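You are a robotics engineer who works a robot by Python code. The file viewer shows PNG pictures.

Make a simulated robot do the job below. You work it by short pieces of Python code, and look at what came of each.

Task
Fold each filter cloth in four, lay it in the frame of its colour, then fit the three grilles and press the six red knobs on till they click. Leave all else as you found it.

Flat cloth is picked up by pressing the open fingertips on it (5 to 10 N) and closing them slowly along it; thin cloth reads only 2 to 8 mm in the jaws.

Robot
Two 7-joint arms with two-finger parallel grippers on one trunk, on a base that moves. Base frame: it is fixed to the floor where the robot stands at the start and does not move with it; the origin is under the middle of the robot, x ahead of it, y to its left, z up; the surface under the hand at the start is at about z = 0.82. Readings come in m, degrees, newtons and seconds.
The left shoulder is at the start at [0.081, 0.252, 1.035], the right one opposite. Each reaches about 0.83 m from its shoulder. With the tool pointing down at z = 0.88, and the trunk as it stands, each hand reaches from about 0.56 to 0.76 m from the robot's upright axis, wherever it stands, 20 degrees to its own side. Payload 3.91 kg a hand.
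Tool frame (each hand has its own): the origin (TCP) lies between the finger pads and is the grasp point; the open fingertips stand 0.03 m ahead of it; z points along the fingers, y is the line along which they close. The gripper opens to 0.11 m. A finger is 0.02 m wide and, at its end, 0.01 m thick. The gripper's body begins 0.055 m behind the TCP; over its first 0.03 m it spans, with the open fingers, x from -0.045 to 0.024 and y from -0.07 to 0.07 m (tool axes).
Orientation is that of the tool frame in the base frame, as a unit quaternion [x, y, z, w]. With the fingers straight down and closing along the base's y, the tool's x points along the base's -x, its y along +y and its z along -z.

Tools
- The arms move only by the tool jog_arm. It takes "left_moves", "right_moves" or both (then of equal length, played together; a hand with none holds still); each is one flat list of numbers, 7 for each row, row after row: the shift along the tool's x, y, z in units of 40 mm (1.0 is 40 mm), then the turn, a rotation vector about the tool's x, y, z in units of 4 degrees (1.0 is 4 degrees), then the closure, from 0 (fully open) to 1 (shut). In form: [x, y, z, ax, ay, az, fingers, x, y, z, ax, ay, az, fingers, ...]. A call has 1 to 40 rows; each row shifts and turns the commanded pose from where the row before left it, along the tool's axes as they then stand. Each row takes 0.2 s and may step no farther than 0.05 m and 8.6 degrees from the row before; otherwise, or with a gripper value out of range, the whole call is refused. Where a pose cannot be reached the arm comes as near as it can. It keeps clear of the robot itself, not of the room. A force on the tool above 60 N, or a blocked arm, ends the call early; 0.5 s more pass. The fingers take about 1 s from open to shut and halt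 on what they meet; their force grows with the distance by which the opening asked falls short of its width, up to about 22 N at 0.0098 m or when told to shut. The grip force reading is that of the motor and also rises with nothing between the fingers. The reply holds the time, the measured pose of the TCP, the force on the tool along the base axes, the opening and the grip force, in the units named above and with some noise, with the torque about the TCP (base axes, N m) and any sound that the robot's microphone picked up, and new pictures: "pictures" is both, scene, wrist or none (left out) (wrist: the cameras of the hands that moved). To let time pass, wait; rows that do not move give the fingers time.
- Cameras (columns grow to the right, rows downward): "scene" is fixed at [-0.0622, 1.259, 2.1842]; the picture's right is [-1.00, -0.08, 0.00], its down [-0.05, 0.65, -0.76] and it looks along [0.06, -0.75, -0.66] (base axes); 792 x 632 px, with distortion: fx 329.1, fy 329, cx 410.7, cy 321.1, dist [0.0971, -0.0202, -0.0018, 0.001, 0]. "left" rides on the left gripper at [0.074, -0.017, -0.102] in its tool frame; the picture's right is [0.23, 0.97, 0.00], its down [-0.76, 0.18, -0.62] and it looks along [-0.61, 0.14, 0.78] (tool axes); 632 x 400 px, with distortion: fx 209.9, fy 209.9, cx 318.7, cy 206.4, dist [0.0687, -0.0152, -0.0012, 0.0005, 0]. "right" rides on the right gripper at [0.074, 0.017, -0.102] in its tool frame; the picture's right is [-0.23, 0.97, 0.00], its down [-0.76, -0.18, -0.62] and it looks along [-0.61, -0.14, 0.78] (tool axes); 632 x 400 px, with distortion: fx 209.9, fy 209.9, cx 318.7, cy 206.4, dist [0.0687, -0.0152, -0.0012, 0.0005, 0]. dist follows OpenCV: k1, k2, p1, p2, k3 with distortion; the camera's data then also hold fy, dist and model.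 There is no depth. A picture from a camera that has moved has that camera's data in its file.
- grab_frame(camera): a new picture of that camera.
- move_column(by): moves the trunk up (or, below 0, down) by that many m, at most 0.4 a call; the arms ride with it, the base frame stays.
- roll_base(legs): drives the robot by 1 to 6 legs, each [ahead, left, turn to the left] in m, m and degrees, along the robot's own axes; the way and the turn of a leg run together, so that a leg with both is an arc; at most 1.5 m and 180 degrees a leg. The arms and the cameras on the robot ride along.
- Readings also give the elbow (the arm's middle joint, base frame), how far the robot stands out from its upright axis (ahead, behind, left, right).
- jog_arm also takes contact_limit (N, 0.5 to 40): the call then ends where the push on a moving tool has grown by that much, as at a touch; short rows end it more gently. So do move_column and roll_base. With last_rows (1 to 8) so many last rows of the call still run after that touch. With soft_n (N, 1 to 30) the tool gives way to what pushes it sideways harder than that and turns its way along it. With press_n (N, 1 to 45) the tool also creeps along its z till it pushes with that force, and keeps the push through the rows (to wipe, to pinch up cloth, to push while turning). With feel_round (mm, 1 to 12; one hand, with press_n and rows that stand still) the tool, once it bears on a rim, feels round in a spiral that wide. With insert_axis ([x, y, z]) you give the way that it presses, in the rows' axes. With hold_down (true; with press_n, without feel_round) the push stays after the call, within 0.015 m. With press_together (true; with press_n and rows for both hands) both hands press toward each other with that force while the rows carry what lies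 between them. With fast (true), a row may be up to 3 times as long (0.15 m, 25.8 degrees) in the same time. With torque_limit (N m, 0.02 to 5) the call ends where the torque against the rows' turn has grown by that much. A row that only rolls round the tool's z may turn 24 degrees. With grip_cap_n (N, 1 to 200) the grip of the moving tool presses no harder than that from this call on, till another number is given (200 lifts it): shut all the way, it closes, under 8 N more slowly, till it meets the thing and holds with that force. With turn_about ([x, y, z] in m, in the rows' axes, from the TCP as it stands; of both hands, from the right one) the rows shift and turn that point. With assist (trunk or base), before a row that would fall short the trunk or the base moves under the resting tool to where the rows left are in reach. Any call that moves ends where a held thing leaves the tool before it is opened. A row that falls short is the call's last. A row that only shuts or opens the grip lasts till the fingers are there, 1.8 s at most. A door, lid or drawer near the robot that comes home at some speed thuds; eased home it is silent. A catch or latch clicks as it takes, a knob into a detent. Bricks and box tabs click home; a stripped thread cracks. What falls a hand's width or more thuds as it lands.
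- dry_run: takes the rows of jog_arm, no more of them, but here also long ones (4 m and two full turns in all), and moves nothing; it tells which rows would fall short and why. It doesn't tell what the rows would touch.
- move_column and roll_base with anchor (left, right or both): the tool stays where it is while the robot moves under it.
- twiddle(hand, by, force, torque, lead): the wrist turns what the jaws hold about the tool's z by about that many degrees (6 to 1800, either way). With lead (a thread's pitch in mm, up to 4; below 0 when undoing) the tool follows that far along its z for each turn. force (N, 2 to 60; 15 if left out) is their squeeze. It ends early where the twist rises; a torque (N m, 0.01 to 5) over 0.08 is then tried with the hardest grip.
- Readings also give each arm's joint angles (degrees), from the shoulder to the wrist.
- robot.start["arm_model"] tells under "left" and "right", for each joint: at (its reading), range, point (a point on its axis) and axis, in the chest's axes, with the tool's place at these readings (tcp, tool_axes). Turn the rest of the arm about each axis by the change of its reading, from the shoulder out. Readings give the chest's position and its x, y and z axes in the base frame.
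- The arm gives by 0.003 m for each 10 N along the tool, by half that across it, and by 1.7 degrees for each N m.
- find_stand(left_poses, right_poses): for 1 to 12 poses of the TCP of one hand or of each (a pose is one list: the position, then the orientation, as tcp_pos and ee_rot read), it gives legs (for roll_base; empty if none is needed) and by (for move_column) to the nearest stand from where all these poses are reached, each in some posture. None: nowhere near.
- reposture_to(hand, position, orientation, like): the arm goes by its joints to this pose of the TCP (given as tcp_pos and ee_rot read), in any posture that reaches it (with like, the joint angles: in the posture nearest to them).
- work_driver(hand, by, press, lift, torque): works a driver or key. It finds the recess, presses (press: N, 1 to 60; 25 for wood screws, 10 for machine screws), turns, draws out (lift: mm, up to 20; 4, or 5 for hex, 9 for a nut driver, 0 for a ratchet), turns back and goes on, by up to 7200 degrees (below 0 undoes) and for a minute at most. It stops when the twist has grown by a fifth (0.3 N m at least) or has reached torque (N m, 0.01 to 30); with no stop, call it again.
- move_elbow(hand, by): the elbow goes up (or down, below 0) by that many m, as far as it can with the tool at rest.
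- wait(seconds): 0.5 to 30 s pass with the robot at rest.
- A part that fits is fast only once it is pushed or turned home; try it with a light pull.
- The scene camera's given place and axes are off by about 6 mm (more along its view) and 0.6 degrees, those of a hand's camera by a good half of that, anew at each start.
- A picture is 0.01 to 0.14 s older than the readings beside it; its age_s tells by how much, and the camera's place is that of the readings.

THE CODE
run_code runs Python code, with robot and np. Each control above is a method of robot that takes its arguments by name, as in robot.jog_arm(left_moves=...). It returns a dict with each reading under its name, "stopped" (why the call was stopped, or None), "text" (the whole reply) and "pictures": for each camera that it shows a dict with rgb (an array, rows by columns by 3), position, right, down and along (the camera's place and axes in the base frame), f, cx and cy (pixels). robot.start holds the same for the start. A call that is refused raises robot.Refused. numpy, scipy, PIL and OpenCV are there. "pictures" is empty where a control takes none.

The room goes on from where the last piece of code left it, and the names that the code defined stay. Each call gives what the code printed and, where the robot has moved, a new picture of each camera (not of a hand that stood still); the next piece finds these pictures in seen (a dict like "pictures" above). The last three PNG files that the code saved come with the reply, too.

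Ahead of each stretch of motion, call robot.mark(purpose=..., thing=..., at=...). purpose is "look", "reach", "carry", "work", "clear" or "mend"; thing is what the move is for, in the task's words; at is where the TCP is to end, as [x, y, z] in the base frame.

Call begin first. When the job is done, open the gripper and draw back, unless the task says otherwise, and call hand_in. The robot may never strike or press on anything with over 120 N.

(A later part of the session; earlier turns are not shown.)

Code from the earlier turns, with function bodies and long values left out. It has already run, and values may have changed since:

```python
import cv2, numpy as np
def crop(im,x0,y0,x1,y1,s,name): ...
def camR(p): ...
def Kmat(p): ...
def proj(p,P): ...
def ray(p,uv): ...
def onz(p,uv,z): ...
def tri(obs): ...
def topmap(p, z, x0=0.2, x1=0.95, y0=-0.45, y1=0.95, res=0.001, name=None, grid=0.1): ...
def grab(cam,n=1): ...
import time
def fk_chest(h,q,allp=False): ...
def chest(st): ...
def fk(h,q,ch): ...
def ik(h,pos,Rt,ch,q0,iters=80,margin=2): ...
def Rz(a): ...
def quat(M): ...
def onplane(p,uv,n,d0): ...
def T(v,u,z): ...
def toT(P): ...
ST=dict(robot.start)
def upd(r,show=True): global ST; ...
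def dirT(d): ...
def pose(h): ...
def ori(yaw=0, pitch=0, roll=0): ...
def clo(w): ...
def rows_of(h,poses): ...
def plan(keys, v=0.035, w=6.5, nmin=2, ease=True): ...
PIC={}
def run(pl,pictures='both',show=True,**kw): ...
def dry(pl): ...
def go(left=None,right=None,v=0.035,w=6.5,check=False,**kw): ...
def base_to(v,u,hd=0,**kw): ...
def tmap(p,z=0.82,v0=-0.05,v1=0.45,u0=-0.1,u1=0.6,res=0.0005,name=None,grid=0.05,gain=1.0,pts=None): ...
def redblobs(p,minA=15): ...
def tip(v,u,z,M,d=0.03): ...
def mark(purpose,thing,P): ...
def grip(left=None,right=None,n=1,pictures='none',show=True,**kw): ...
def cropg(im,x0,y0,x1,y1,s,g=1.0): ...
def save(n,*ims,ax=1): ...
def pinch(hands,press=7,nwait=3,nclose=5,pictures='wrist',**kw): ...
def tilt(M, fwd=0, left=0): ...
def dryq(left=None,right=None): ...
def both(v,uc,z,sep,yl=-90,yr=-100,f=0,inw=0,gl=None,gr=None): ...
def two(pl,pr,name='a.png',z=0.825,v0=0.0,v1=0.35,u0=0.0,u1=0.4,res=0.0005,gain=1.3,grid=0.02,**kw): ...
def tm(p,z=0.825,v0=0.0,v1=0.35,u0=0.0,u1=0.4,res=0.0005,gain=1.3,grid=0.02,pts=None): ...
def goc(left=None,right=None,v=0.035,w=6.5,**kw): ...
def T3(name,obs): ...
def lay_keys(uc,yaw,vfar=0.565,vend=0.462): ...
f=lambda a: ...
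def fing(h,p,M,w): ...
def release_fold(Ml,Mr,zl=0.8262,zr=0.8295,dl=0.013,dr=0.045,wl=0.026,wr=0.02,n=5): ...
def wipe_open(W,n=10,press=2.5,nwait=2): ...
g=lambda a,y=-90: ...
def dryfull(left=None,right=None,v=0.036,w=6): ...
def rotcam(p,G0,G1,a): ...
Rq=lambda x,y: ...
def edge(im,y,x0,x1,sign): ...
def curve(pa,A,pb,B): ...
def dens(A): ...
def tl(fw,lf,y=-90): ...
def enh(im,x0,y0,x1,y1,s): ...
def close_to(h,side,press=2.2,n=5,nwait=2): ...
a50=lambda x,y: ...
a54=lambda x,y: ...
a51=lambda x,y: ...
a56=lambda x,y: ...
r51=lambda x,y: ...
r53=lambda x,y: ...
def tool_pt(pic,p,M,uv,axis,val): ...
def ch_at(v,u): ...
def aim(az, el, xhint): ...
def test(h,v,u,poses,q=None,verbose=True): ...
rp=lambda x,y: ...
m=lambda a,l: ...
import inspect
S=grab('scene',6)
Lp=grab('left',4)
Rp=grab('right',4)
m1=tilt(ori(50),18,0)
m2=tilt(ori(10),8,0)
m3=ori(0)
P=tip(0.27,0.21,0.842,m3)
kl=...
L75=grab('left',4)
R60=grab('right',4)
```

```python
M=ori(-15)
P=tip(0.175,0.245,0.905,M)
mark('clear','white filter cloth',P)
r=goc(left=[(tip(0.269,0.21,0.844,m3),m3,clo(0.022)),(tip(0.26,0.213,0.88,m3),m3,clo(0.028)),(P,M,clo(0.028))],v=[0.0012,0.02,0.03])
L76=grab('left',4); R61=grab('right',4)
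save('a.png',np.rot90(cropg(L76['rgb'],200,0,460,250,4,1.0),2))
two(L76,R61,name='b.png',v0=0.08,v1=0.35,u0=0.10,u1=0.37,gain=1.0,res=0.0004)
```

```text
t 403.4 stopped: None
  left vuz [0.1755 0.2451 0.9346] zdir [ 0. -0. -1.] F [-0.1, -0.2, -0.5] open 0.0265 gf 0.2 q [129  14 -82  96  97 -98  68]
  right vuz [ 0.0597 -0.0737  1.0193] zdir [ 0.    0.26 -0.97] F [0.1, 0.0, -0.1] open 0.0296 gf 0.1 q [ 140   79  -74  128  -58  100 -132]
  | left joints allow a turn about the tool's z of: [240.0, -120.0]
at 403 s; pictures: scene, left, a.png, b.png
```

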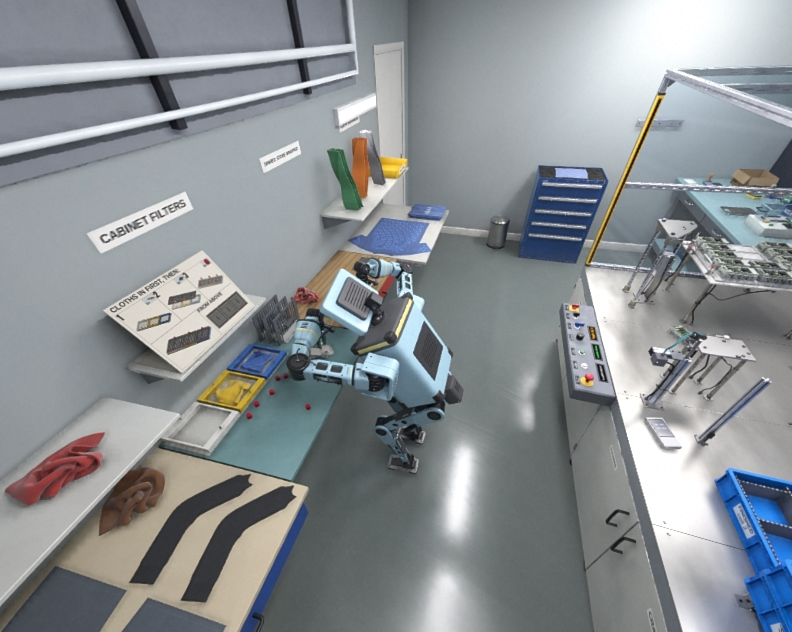

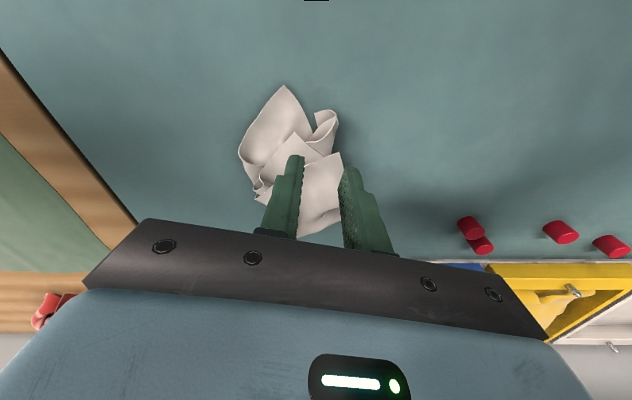

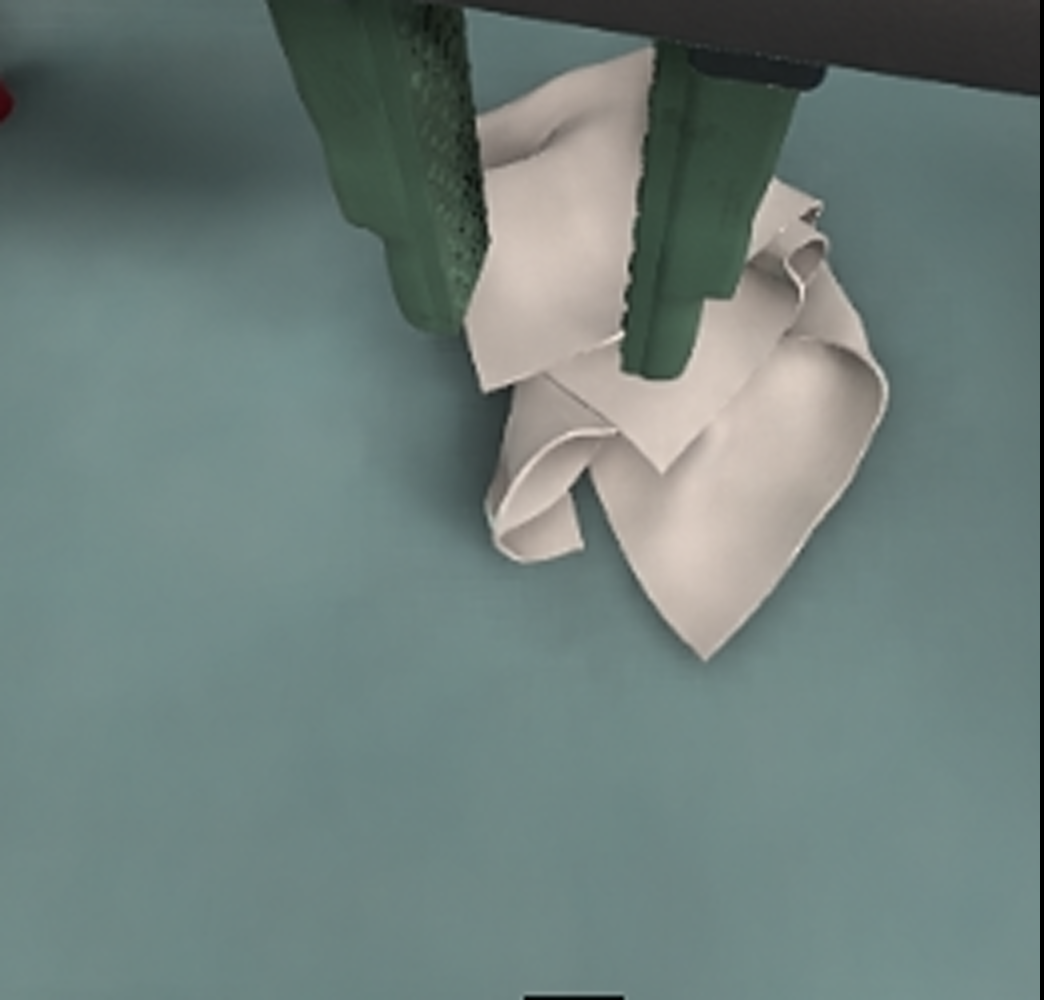

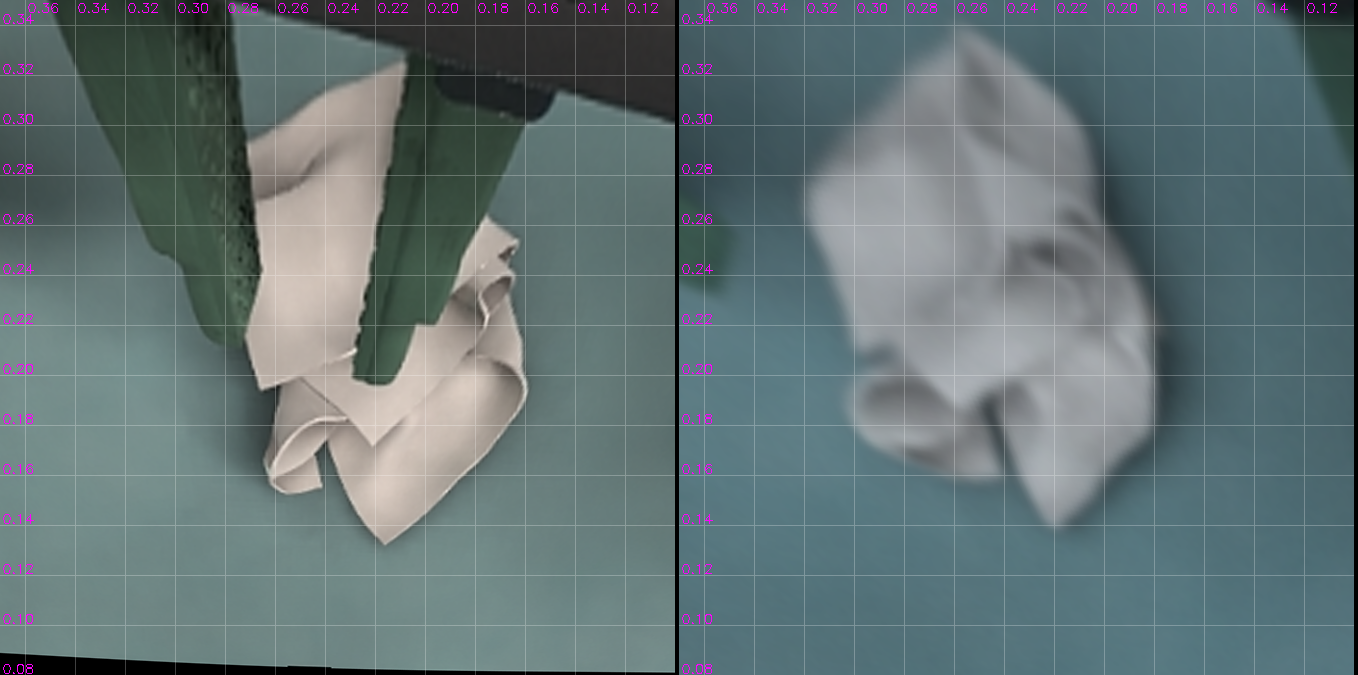

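```python
def px(cx,cy,x0,y0,x1,y1,s,rot=True):
    # pixel of a point in a (rotated) crop
    if rot: return np.array([x1-(cx+0.5)/s-0.5,y1-(cy+0.5)/s-0.5])
    return np.array([x0+(cx+0.5)/s-0.5,y0+(cy+0.5)/s-0.5])
c=lambda a,b: px(a,b,200,0,460,250,4)
for nm,p in dict(C1=(484,391),C2=(662,473),C3=(705,661),C4=(583,547),h34=(592,475),h34b=(640,575),h32=(800,550)).items():
    print(nm,c(*p),toT(onz(L76,c(*p),0.825))[0],toT(onz(L76,c(*p),0.835))[0])
T3('C3',[(L76,c(705,661)),(R61,proj(R61,T(0.138,0.219,0.825)))])
T3('C2',[(L76,c(662,473)),(R61,proj(R61,T(0.186,0.255,0.825)))])
T3('C4',[(L76,c(583,547)),(R61,proj(R61,T(0.158,0.241,0.825)))])
T3('C1',[(L76,c(484,391)),(R61,proj(R61,T(0.207,0.298,0.825)))])
Mc=ori(-153); C3=np.array([0.1325,0.216]); hx=dirT(Mc[:,0])[:2]; hy=dirT(Mc[:,1])[:2]; print(hx,hy)
ctr=C3+hx*0.018+hy*0.017*np.sign(-hy[1]); print(ctr)
pts=fing('right',tip(*ctr,0.825,Mc),Mc,0.026)
save('a.png',tm(L76,v0=0.10,v1=0.24,u0=0.15,u1=0.29,res=0.0002,gain=1.0,pts=pts))
Ml=tilt(ori(-60),0,-14)
kl=[(tip(0.175,0.33,0.925,tilt(ori(-40),0,-8)),tilt(ori(-40),0,-8)),(tip(0.17,0.385,0.93,Ml),Ml,clo(0.026)),(None,)]
kr=[(tip(0.09,0.0,0.97,tilt(ori(-50),0,12)),tilt(ori(-50),0,12)),(tip(0.125,0.12,0.92,tilt(ori(-110),0,6)),tilt(ori(-110),0,6)),(tip(ctr[0],ctr[1]-0.003,0.862,Mc),Mc,clo(0.028))]
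print(dryfull(left=kl,right=kr,v=0.035,w=7.5))
```

```text
C1 [338.375 151.625] [0.1944 0.2657 0.825 ] [0.1899 0.2649 0.835 ]
C2 [293.875 131.125] [0.1718 0.2211 0.825 ] [0.1683 0.2223 0.835 ]
C3 [283.125  84.125] [0.1321 0.2162 0.825 ] [0.1305 0.2177 0.835 ]
C4 [313.625 112.625] [0.1554 0.2414 0.825 ] [0.1527 0.2417 0.835 ]
h34 [311.375 130.625] [0.1718 0.2384 0.825 ] [0.1683 0.2388 0.835 ]
h34b [299.375 105.625] [0.1491 0.2286 0.825 ] [0.1467 0.2295 0.835 ]
h32 [259.375 111.875] [0.1536 0.1909 0.825 ] [0.151  0.1936 0.835 ]
C3 [0.1339 0.2159 0.8281] [[np.float64(-0.5), np.float64(3.2)], [np.float64(0.7), np.float64(-1.5)]]
C2 [0.1654 0.2237 0.8507] [[np.float64(-0.5), np.float64(2.9)], [np.float64(0.4), np.float64(-1.5)]]
C4 [0.1567 0.241  0.8249] [[np.float64(-0.3), np.float64(1.5)], [np.float64(0.3), np.float64(-0.7)]]
C1 [0.1852 0.2632 0.8503] [[np.float64(-0.5), np.float64(2.3)], [np.float64(0.3), np.float64(-1.2)]]
[0.891 0.454] [ 0.454 -0.891]
[0.1563 0.209 ]
(24, 'every row is in reach')
at 403 s; pictures: scene, a.png
```

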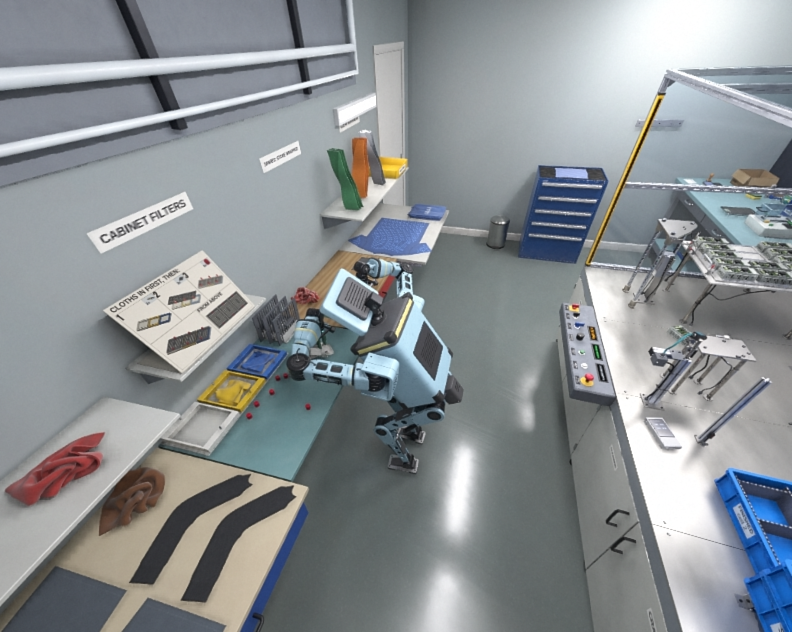

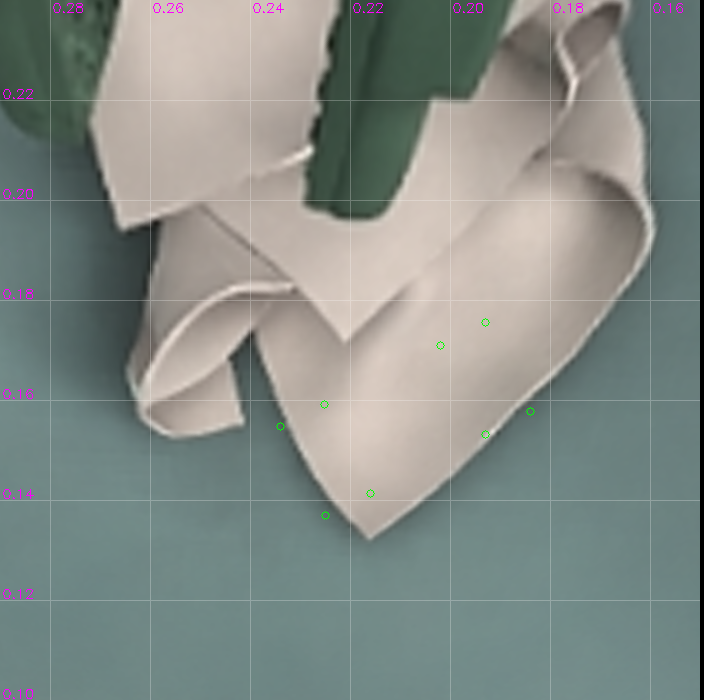

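```python
ctr=C3+hx*0.016+hy*0.0165
kr[-1]=(tip(ctr[0]-0.004,ctr[1]-0.003,0.858,Mc),Mc,clo(0.027))
mark('mend','white filter cloth, first corner',tip(ctr[0],ctr[1],0.826,Mc))
r=goc(left=kl,right=kr,v=0.035,w=7.5)
L77=grab('left',4); R62=grab('right',5)
pts=fing('right',tip(*ctr,0.825,Mc),Mc,0.026)
two(L77,R62,v0=0.10,v1=0.24,u0=0.15,u1=0.29,res=0.00025,gain=1.0,pts=pts)
save('b.png',np.rot90(cropg(L77['rgb'],100,0,400,250,3,1.0),2),np.rot90(cropg(R62['rgb'],220,40,440,250,3.5,1.0),2))
```

```text
t 408.7 stopped: None
  left vuz [0.1705 0.3919 0.9597] zdir [-0.   -0.24 -0.97] F [-0.1, -0.1, -0.7] open 0.0265 gf 0.0 q [123  43 -70 112 102 -95   9]
  right vuz [0.1503 0.2057 0.8878] zdir [-0. -0. -1.] F [0.4, 0.4, -0.3] open 0.0269 gf 0.1 q [ 140   19 -102  107  -76   80   59]
  | left joints allow a turn about the tool's z of: [180.0, -160.0]
  | right joints allow a turn about the tool's z of: [130.0, -230.0]
at 409 s; pictures: scene, right, left, a.png, b.png
```

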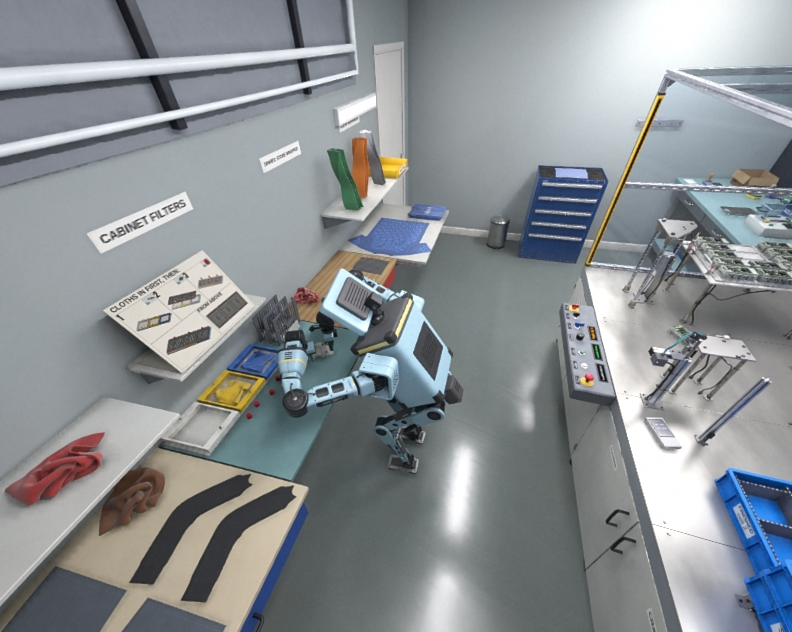

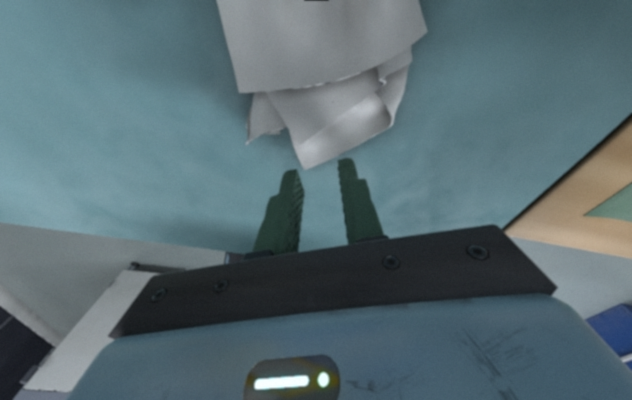

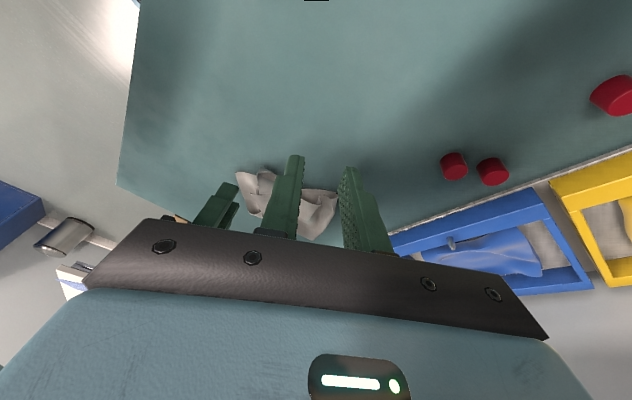

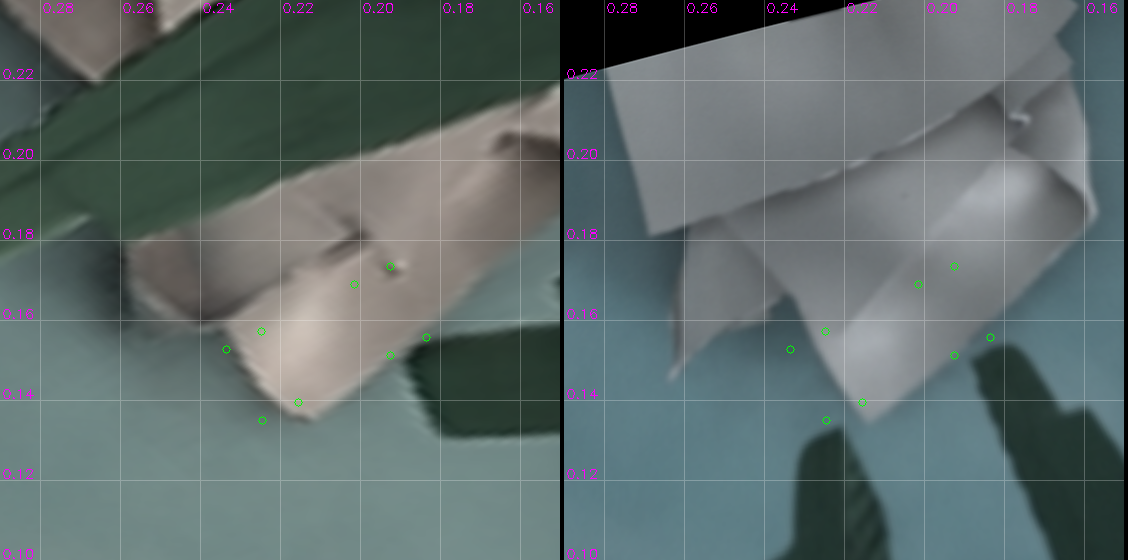

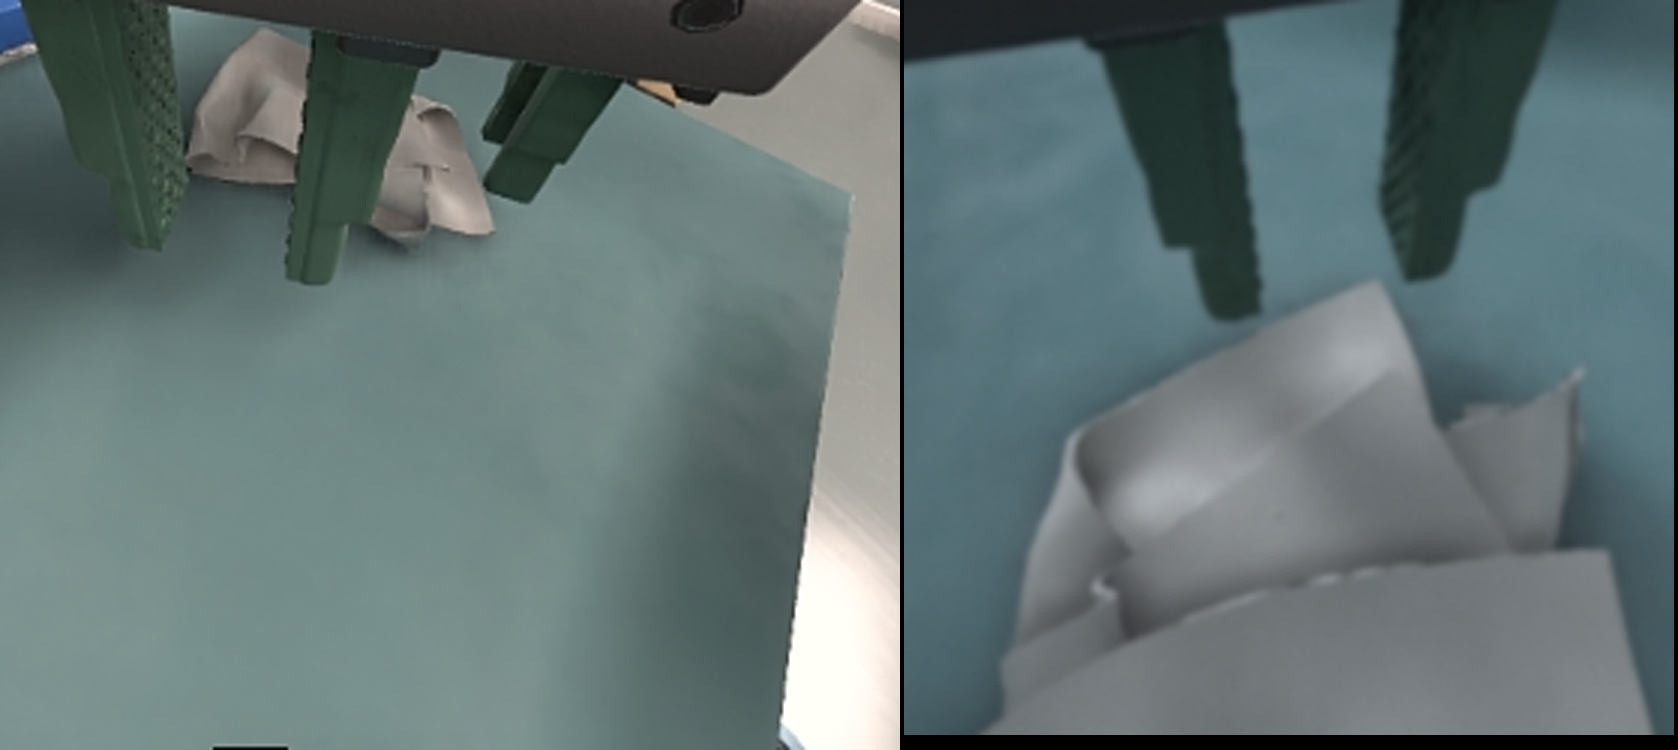

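```python
T3('C2',[(L76,c(662,473)),(R62,proj(R62,T(0.1535,0.2225,0.825)))])
T3('C3',[(L76,c(705,661)),(R62,proj(R62,T(0.134,0.214,0.825)))])
ctr=np.array([0.1335,0.215])+hx*0.015+hy*0.016
P=tip(ctr[0],ctr[1],0.8265,Mc)
mark('mend','white filter cloth, first corner',P)
r=goc(right=[(tip(ctr[0]-0.003,ctr[1]-0.002,0.84,Mc),Mc),(P,Mc,clo(0.026))],v=0.014,pictures='wrist',show=False)
a=np.rot90(cropg(PIC['right']['rgb'],220,40,440,250,3.5,1.0),2)
r=pinch(['right'],press=4.5,nwait=3,nclose=5)
R63=grab('right',4); L78=grab('left',3)
save('a.png',a,np.rot90(cropg(R63['rgb'],220,40,440,250,3.5,1.0),2))
save('b.png',np.rot90(cropg(L78['rgb'],190,140,360,250,6,1.0),2))
```

```text
C2 [0.1637 0.2233 0.8483] [[np.float64(-0.8), np.float64(-0.1)], [np.float64(-1.0), np.float64(-0.4)]]
C3 [0.1325 0.2147 0.8219] [[np.float64(-1.1), np.float64(-0.1)], [np.float64(-1.0), np.float64(-0.4)]]
t 412.6 stopped: None
  left vuz [0.1704 0.3919 0.9599] zdir [-0.   -0.24 -0.97] F [0.1, -0.3, -0.6] open 0.0265 gf 0.1 q [123  43 -70 112 102 -95   9]
  right vuz [0.1547 0.2077 0.8552] zdir [ 0. -0. -1.] F [-0.3, -0.7, 4.8] open 0.002 gf 22.0 q [ 137   18 -104  107  -80   77   59]
  | right joints allow a turn about the tool's z of: [130.0, -230.0]
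at 413 s; pictures: scene, right, a.png, b.png
```

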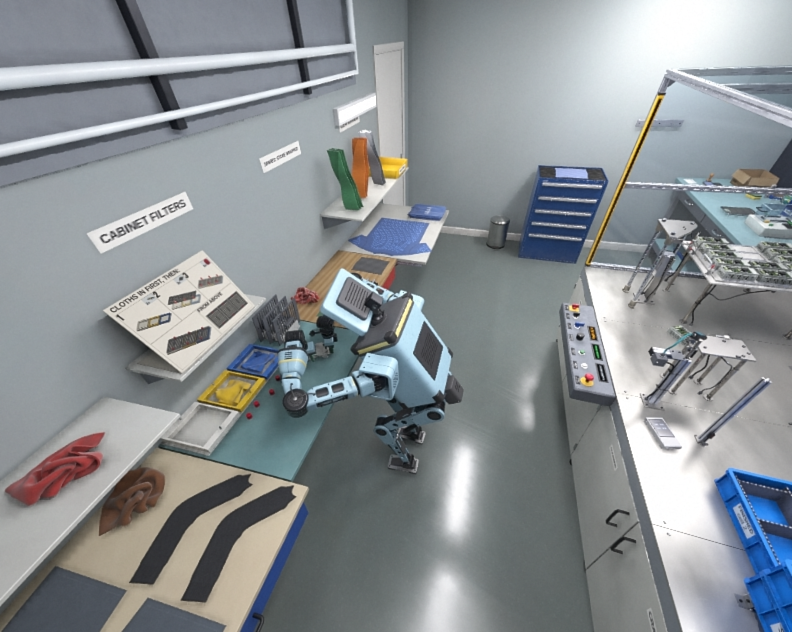

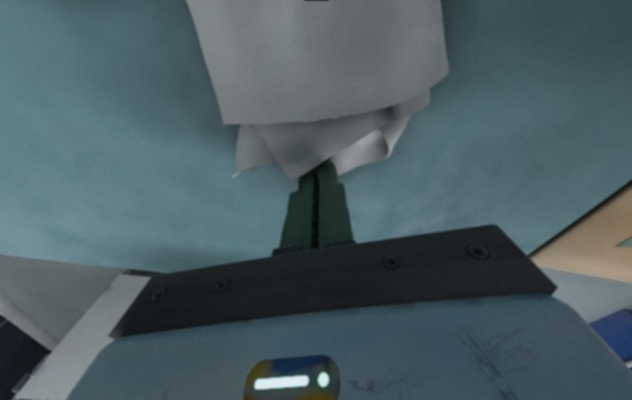

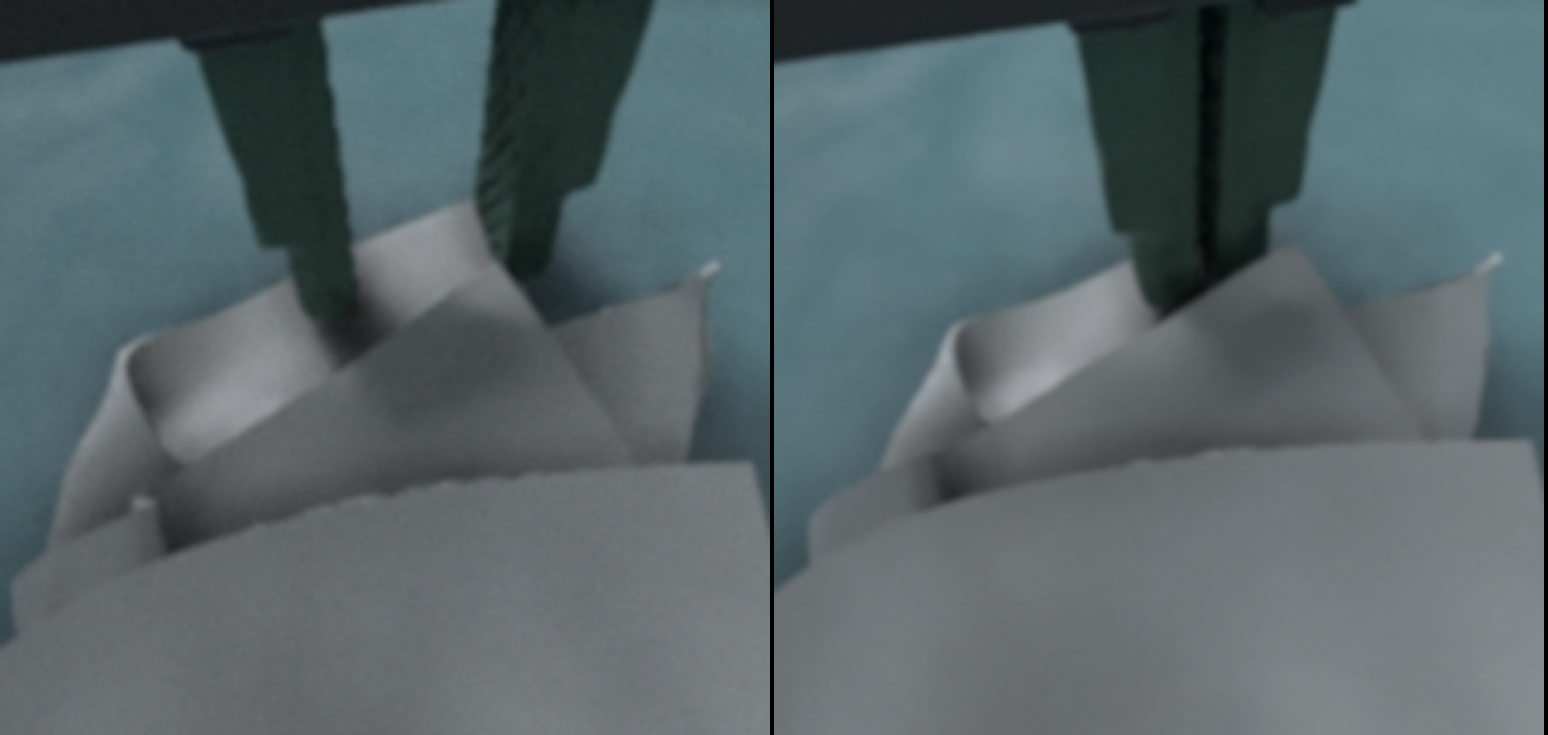

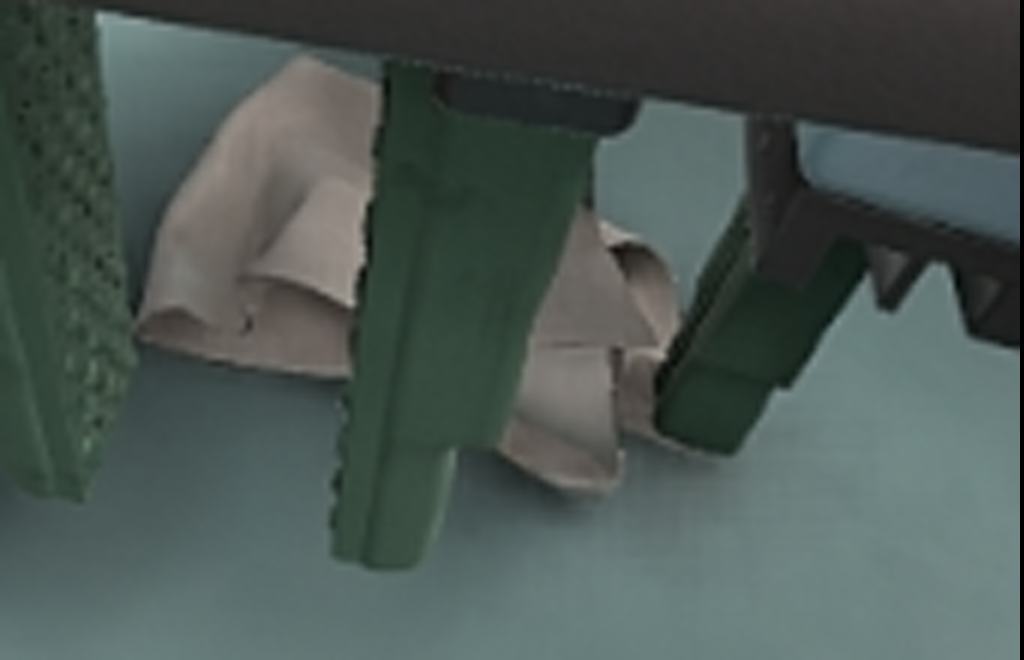

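```python
Ma=tilt(ori(-135),0,4); Mb=tilt(ori(-105),0,10)
P=tip(0.125,0.055,0.895,Mb)
mark('mend','white filter cloth, open it out',P)
r=goc(right=[(tip(0.142,0.185,0.85,Mc),Mc),(tip(0.13,0.125,0.878,Ma),Ma),(P,Mb)],v=0.02,w=6)
time.sleep(0.6)
L79=grab('left',4); R64=grab('right',5)
two(L79,R64,v0=0.05,v1=0.35,u0=0.0,u1=0.32,res=0.0005,gain=1.0)
save('b.png',np.rot90(cropg(L79['rgb'],170,120,380,250,5,1.0),2),np.rot90(cropg(R64['rgb'],200,0,500,200,3,1.0),2))
```

```text
t 415.5 stopped: None
  left vuz [0.1706 0.392  0.9598] zdir [-0.   -0.24 -0.97] F [0.2, -0.2, -0.3] open 0.0265 gf 0.1 q [123  43 -70 112 102 -95   9]
  right vuz [0.1255 0.0487 0.9224] zdir [-0.01  0.17 -0.98] F [0.3, 0.3, -0.2] open 0.0017 gf 21.8 q [139  54 -95 125 -74  82  -4]
  | right joints allow a turn about the tool's z of: [180.0, -170.0]
at 415 s; pictures: scene, right, a.png, b.png
```

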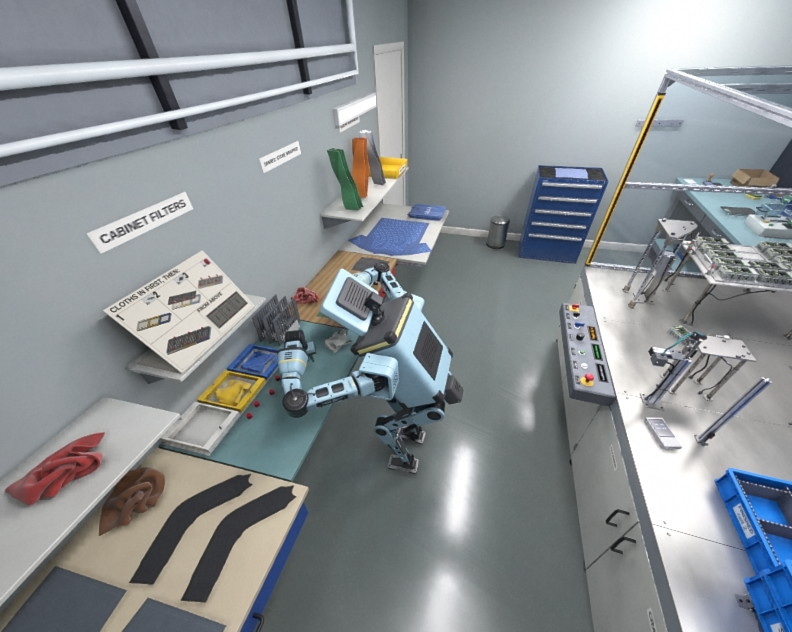

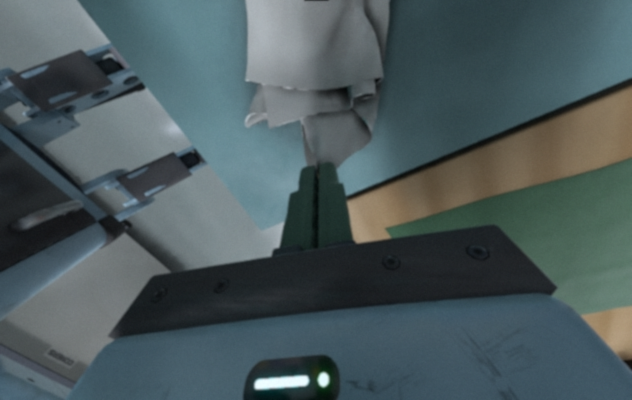

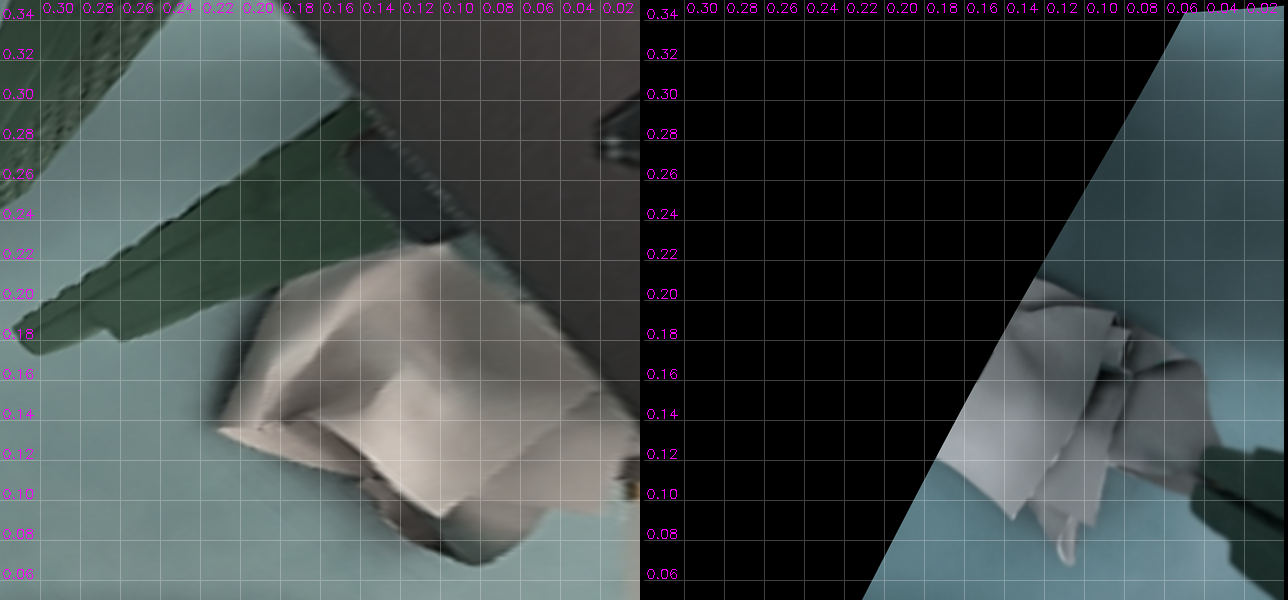

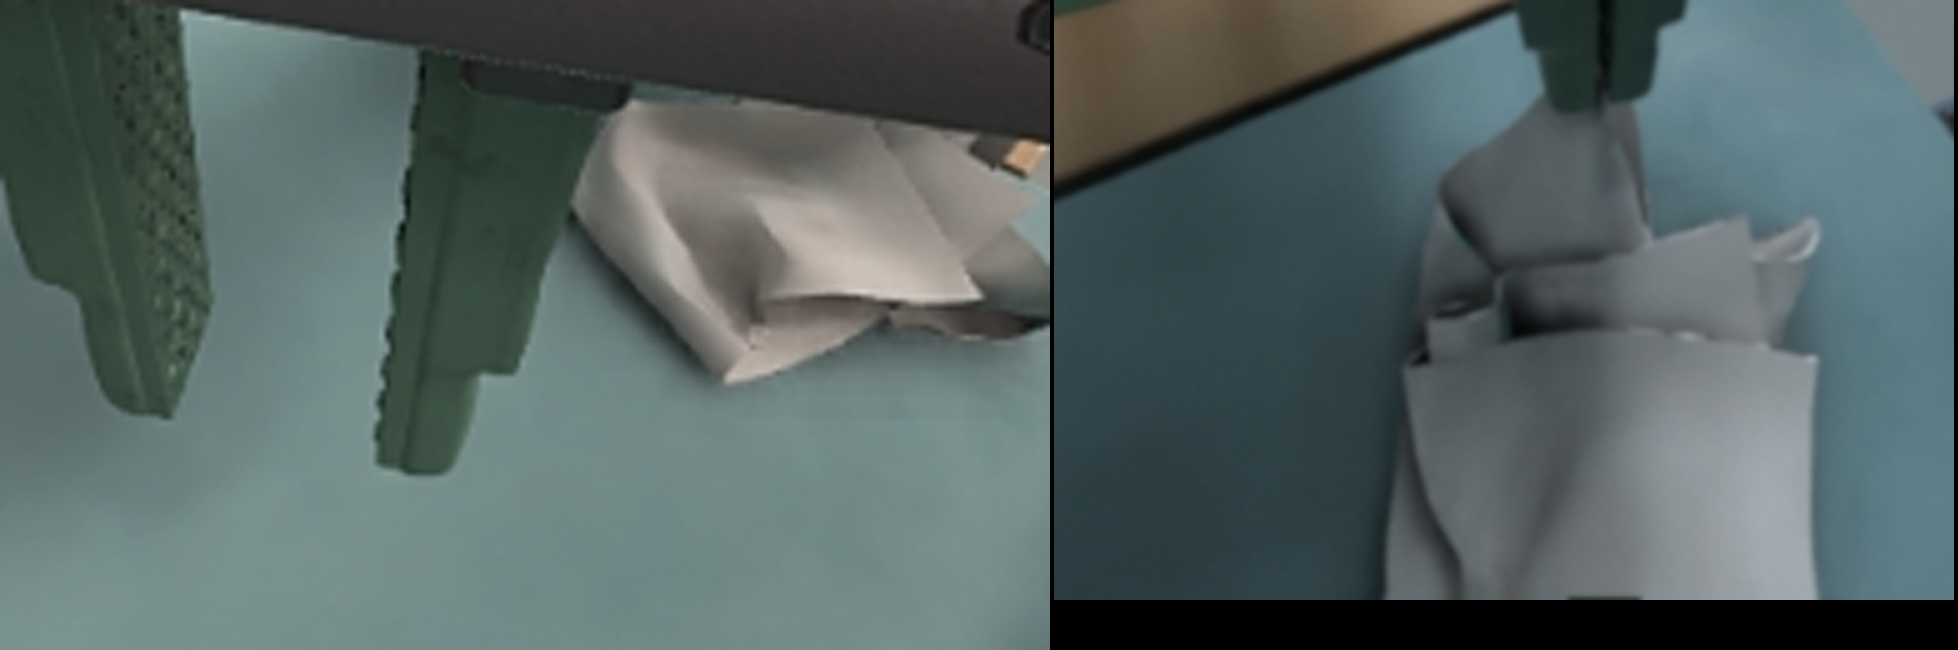

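```python
Ml=tilt(ori(-90),0,-58); ml=tilt(ori(-75),0,-36)
for fw,lf in[(10,18),(15,22),(20,25)]:
    Mb=tilt(ori(-100),fw,lf); Ma=tilt(ori(-103),fw/2,(10+lf)/2)
    P=tip(0.22,0.14,1.175,Mb)
    kr=[(tip(0.165,0.10,1.04,Ma),Ma),(P,Mb)]
    kl=[(tip(0.17,0.385,0.955,ml),ml),(tip(0.18,0.36,0.985,Ml),Ml,clo(0.07))]
    t=dryfull(left=kl,right=kr,v=0.028); print(t)
    if t[1].startswith('every'): break
mark('mend','white filter cloth, let it fall open',P)
r=goc(left=kl,right=kr,v=0.028,w=6)
time.sleep(2.0)
L80=grab('left',4); R65=grab('right',5); S6=grab('scene',4)
save('a.png',cropg(L80['rgb'],180,0,460,250,4,1.0),cropg(R65['rgb'],200,30,440,250,3.5,1.0))
uv=proj(S6,T(0.22,0.14,1.0))
save('b.png',cropg(S6['rgb'],int(uv[0])-40,int(uv[1])-50,int(uv[0])+40,int(uv[1])+50,9,1.0))
```

```text
(13, 'every row is in reach')
t 418.6 stopped: None
  left vuz [0.1801 0.3848 1.0014] zdir [ 0.   -0.85 -0.53] F [-0.1, -0.6, -0.7] open 0.0697 gf 0.1 q [102  54 -50 111 120 -68 -38]
  right vuz [0.2135 0.1304 1.2038] zdir [ 0.17  0.31 -0.94] F [0.2, 0.0, -0.3] open 0.0017 gf 22.5 q [159  29 -82  80 -61  98 -18]
  | left joints allow a turn about the tool's z of: [140.0, -240.0]
  | right joints allow a turn about the tool's z of: [190.0, -160.0]
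at 422 s; pictures: scene, right, left, a.png, b.png
```

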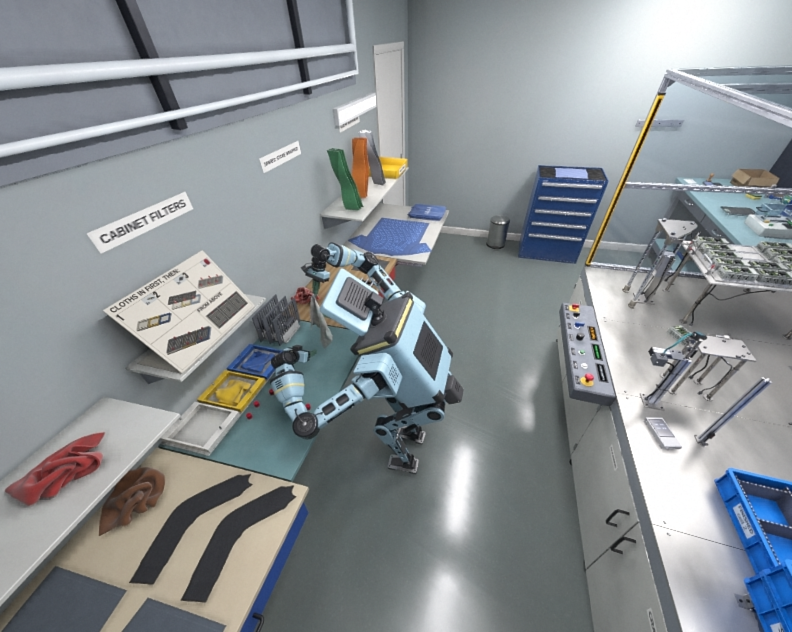

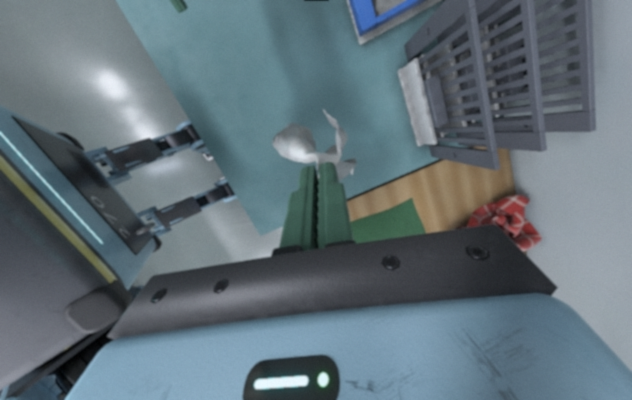

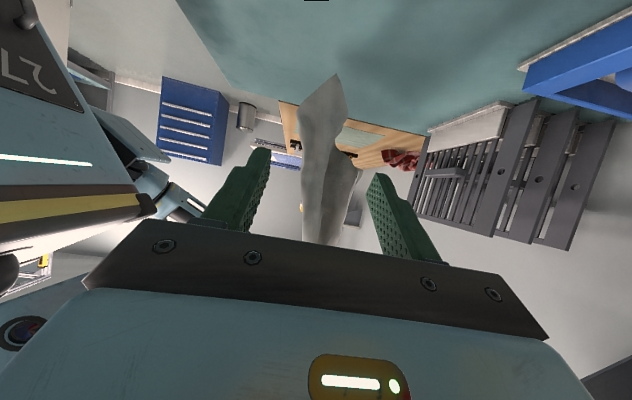

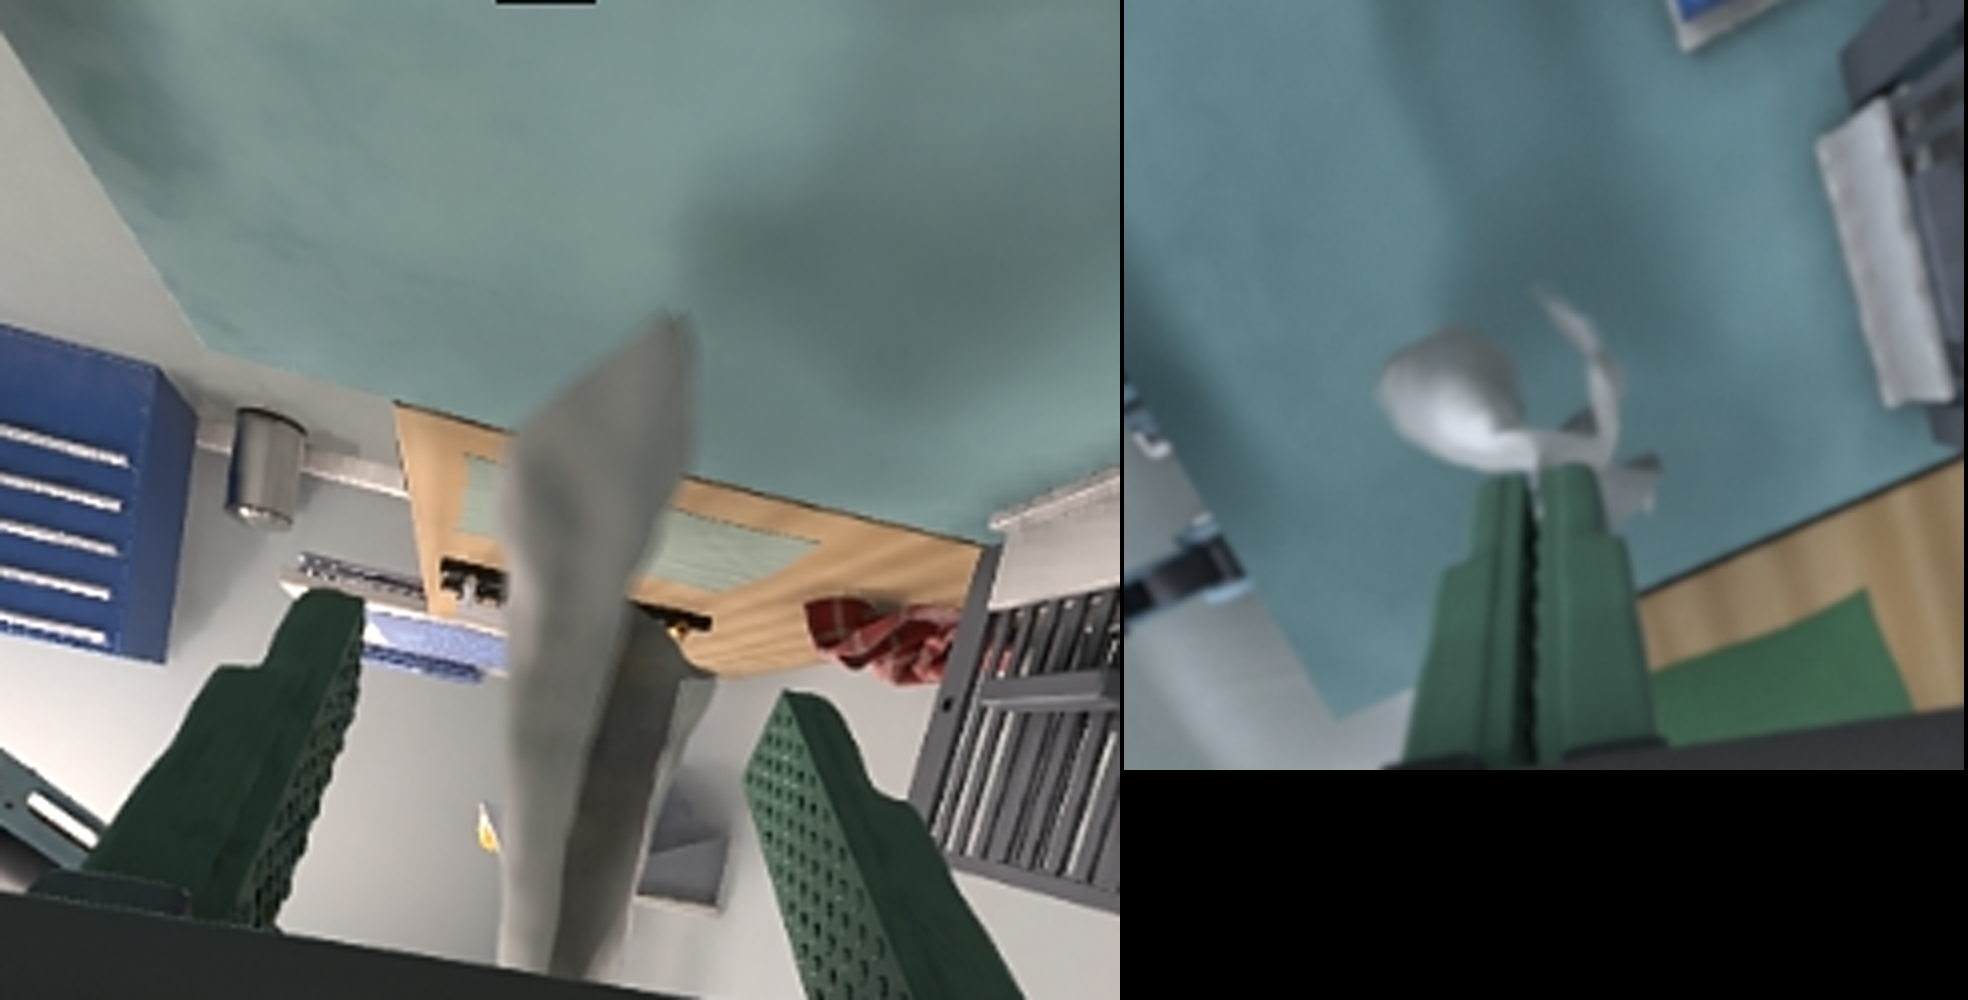

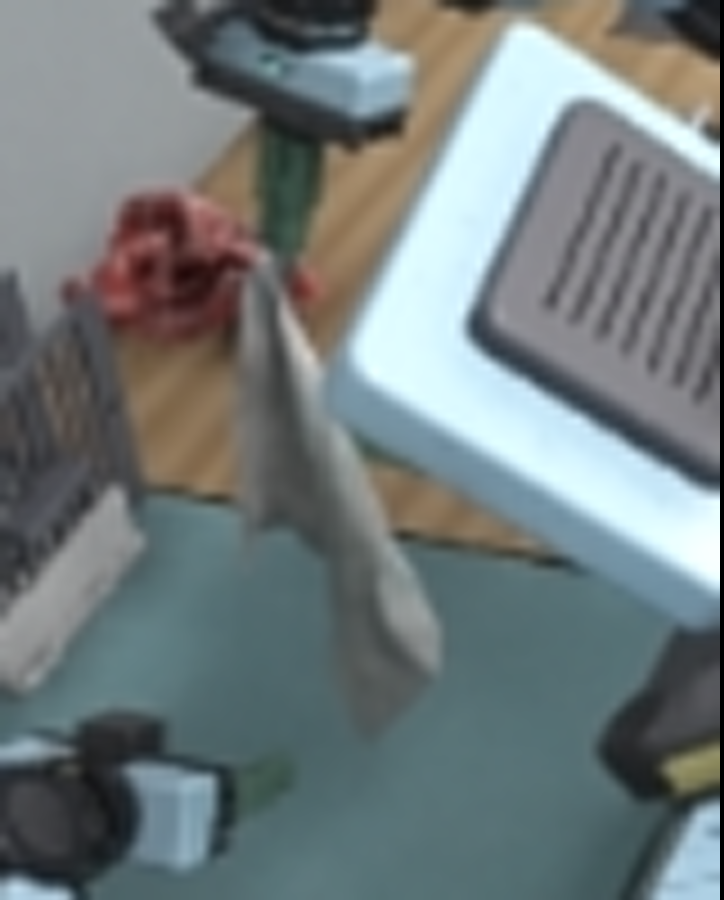

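```python
time.sleep(3)
Ls=[grab('left',1) for i in range(3)]; Rs=[grab('right',1) for i in range(2)]; S6=grab('scene',3)
save('a.png',*[np.rot90(cropg(p['rgb'],290,130,380,250,7,1.2),2) for p in Ls])
save('b.png',*[cropg(p['rgb'],265,95,365,185,8,1.0) for p in Rs])
L80=Ls[-1]; R65=Rs[-1]
X=T3('tip',[(L80,(358.6,170)),(R65,(319,111))]); print(proj(S6,X))
```

```text
tip [0.2558 0.1953 0.9568] [[np.float64(-1.6), np.float64(-0.5)], [np.float64(1.2), np.float64(-1.1)]]
[315.0706 327.2317]
at 426 s; pictures: a.png, b.png
```

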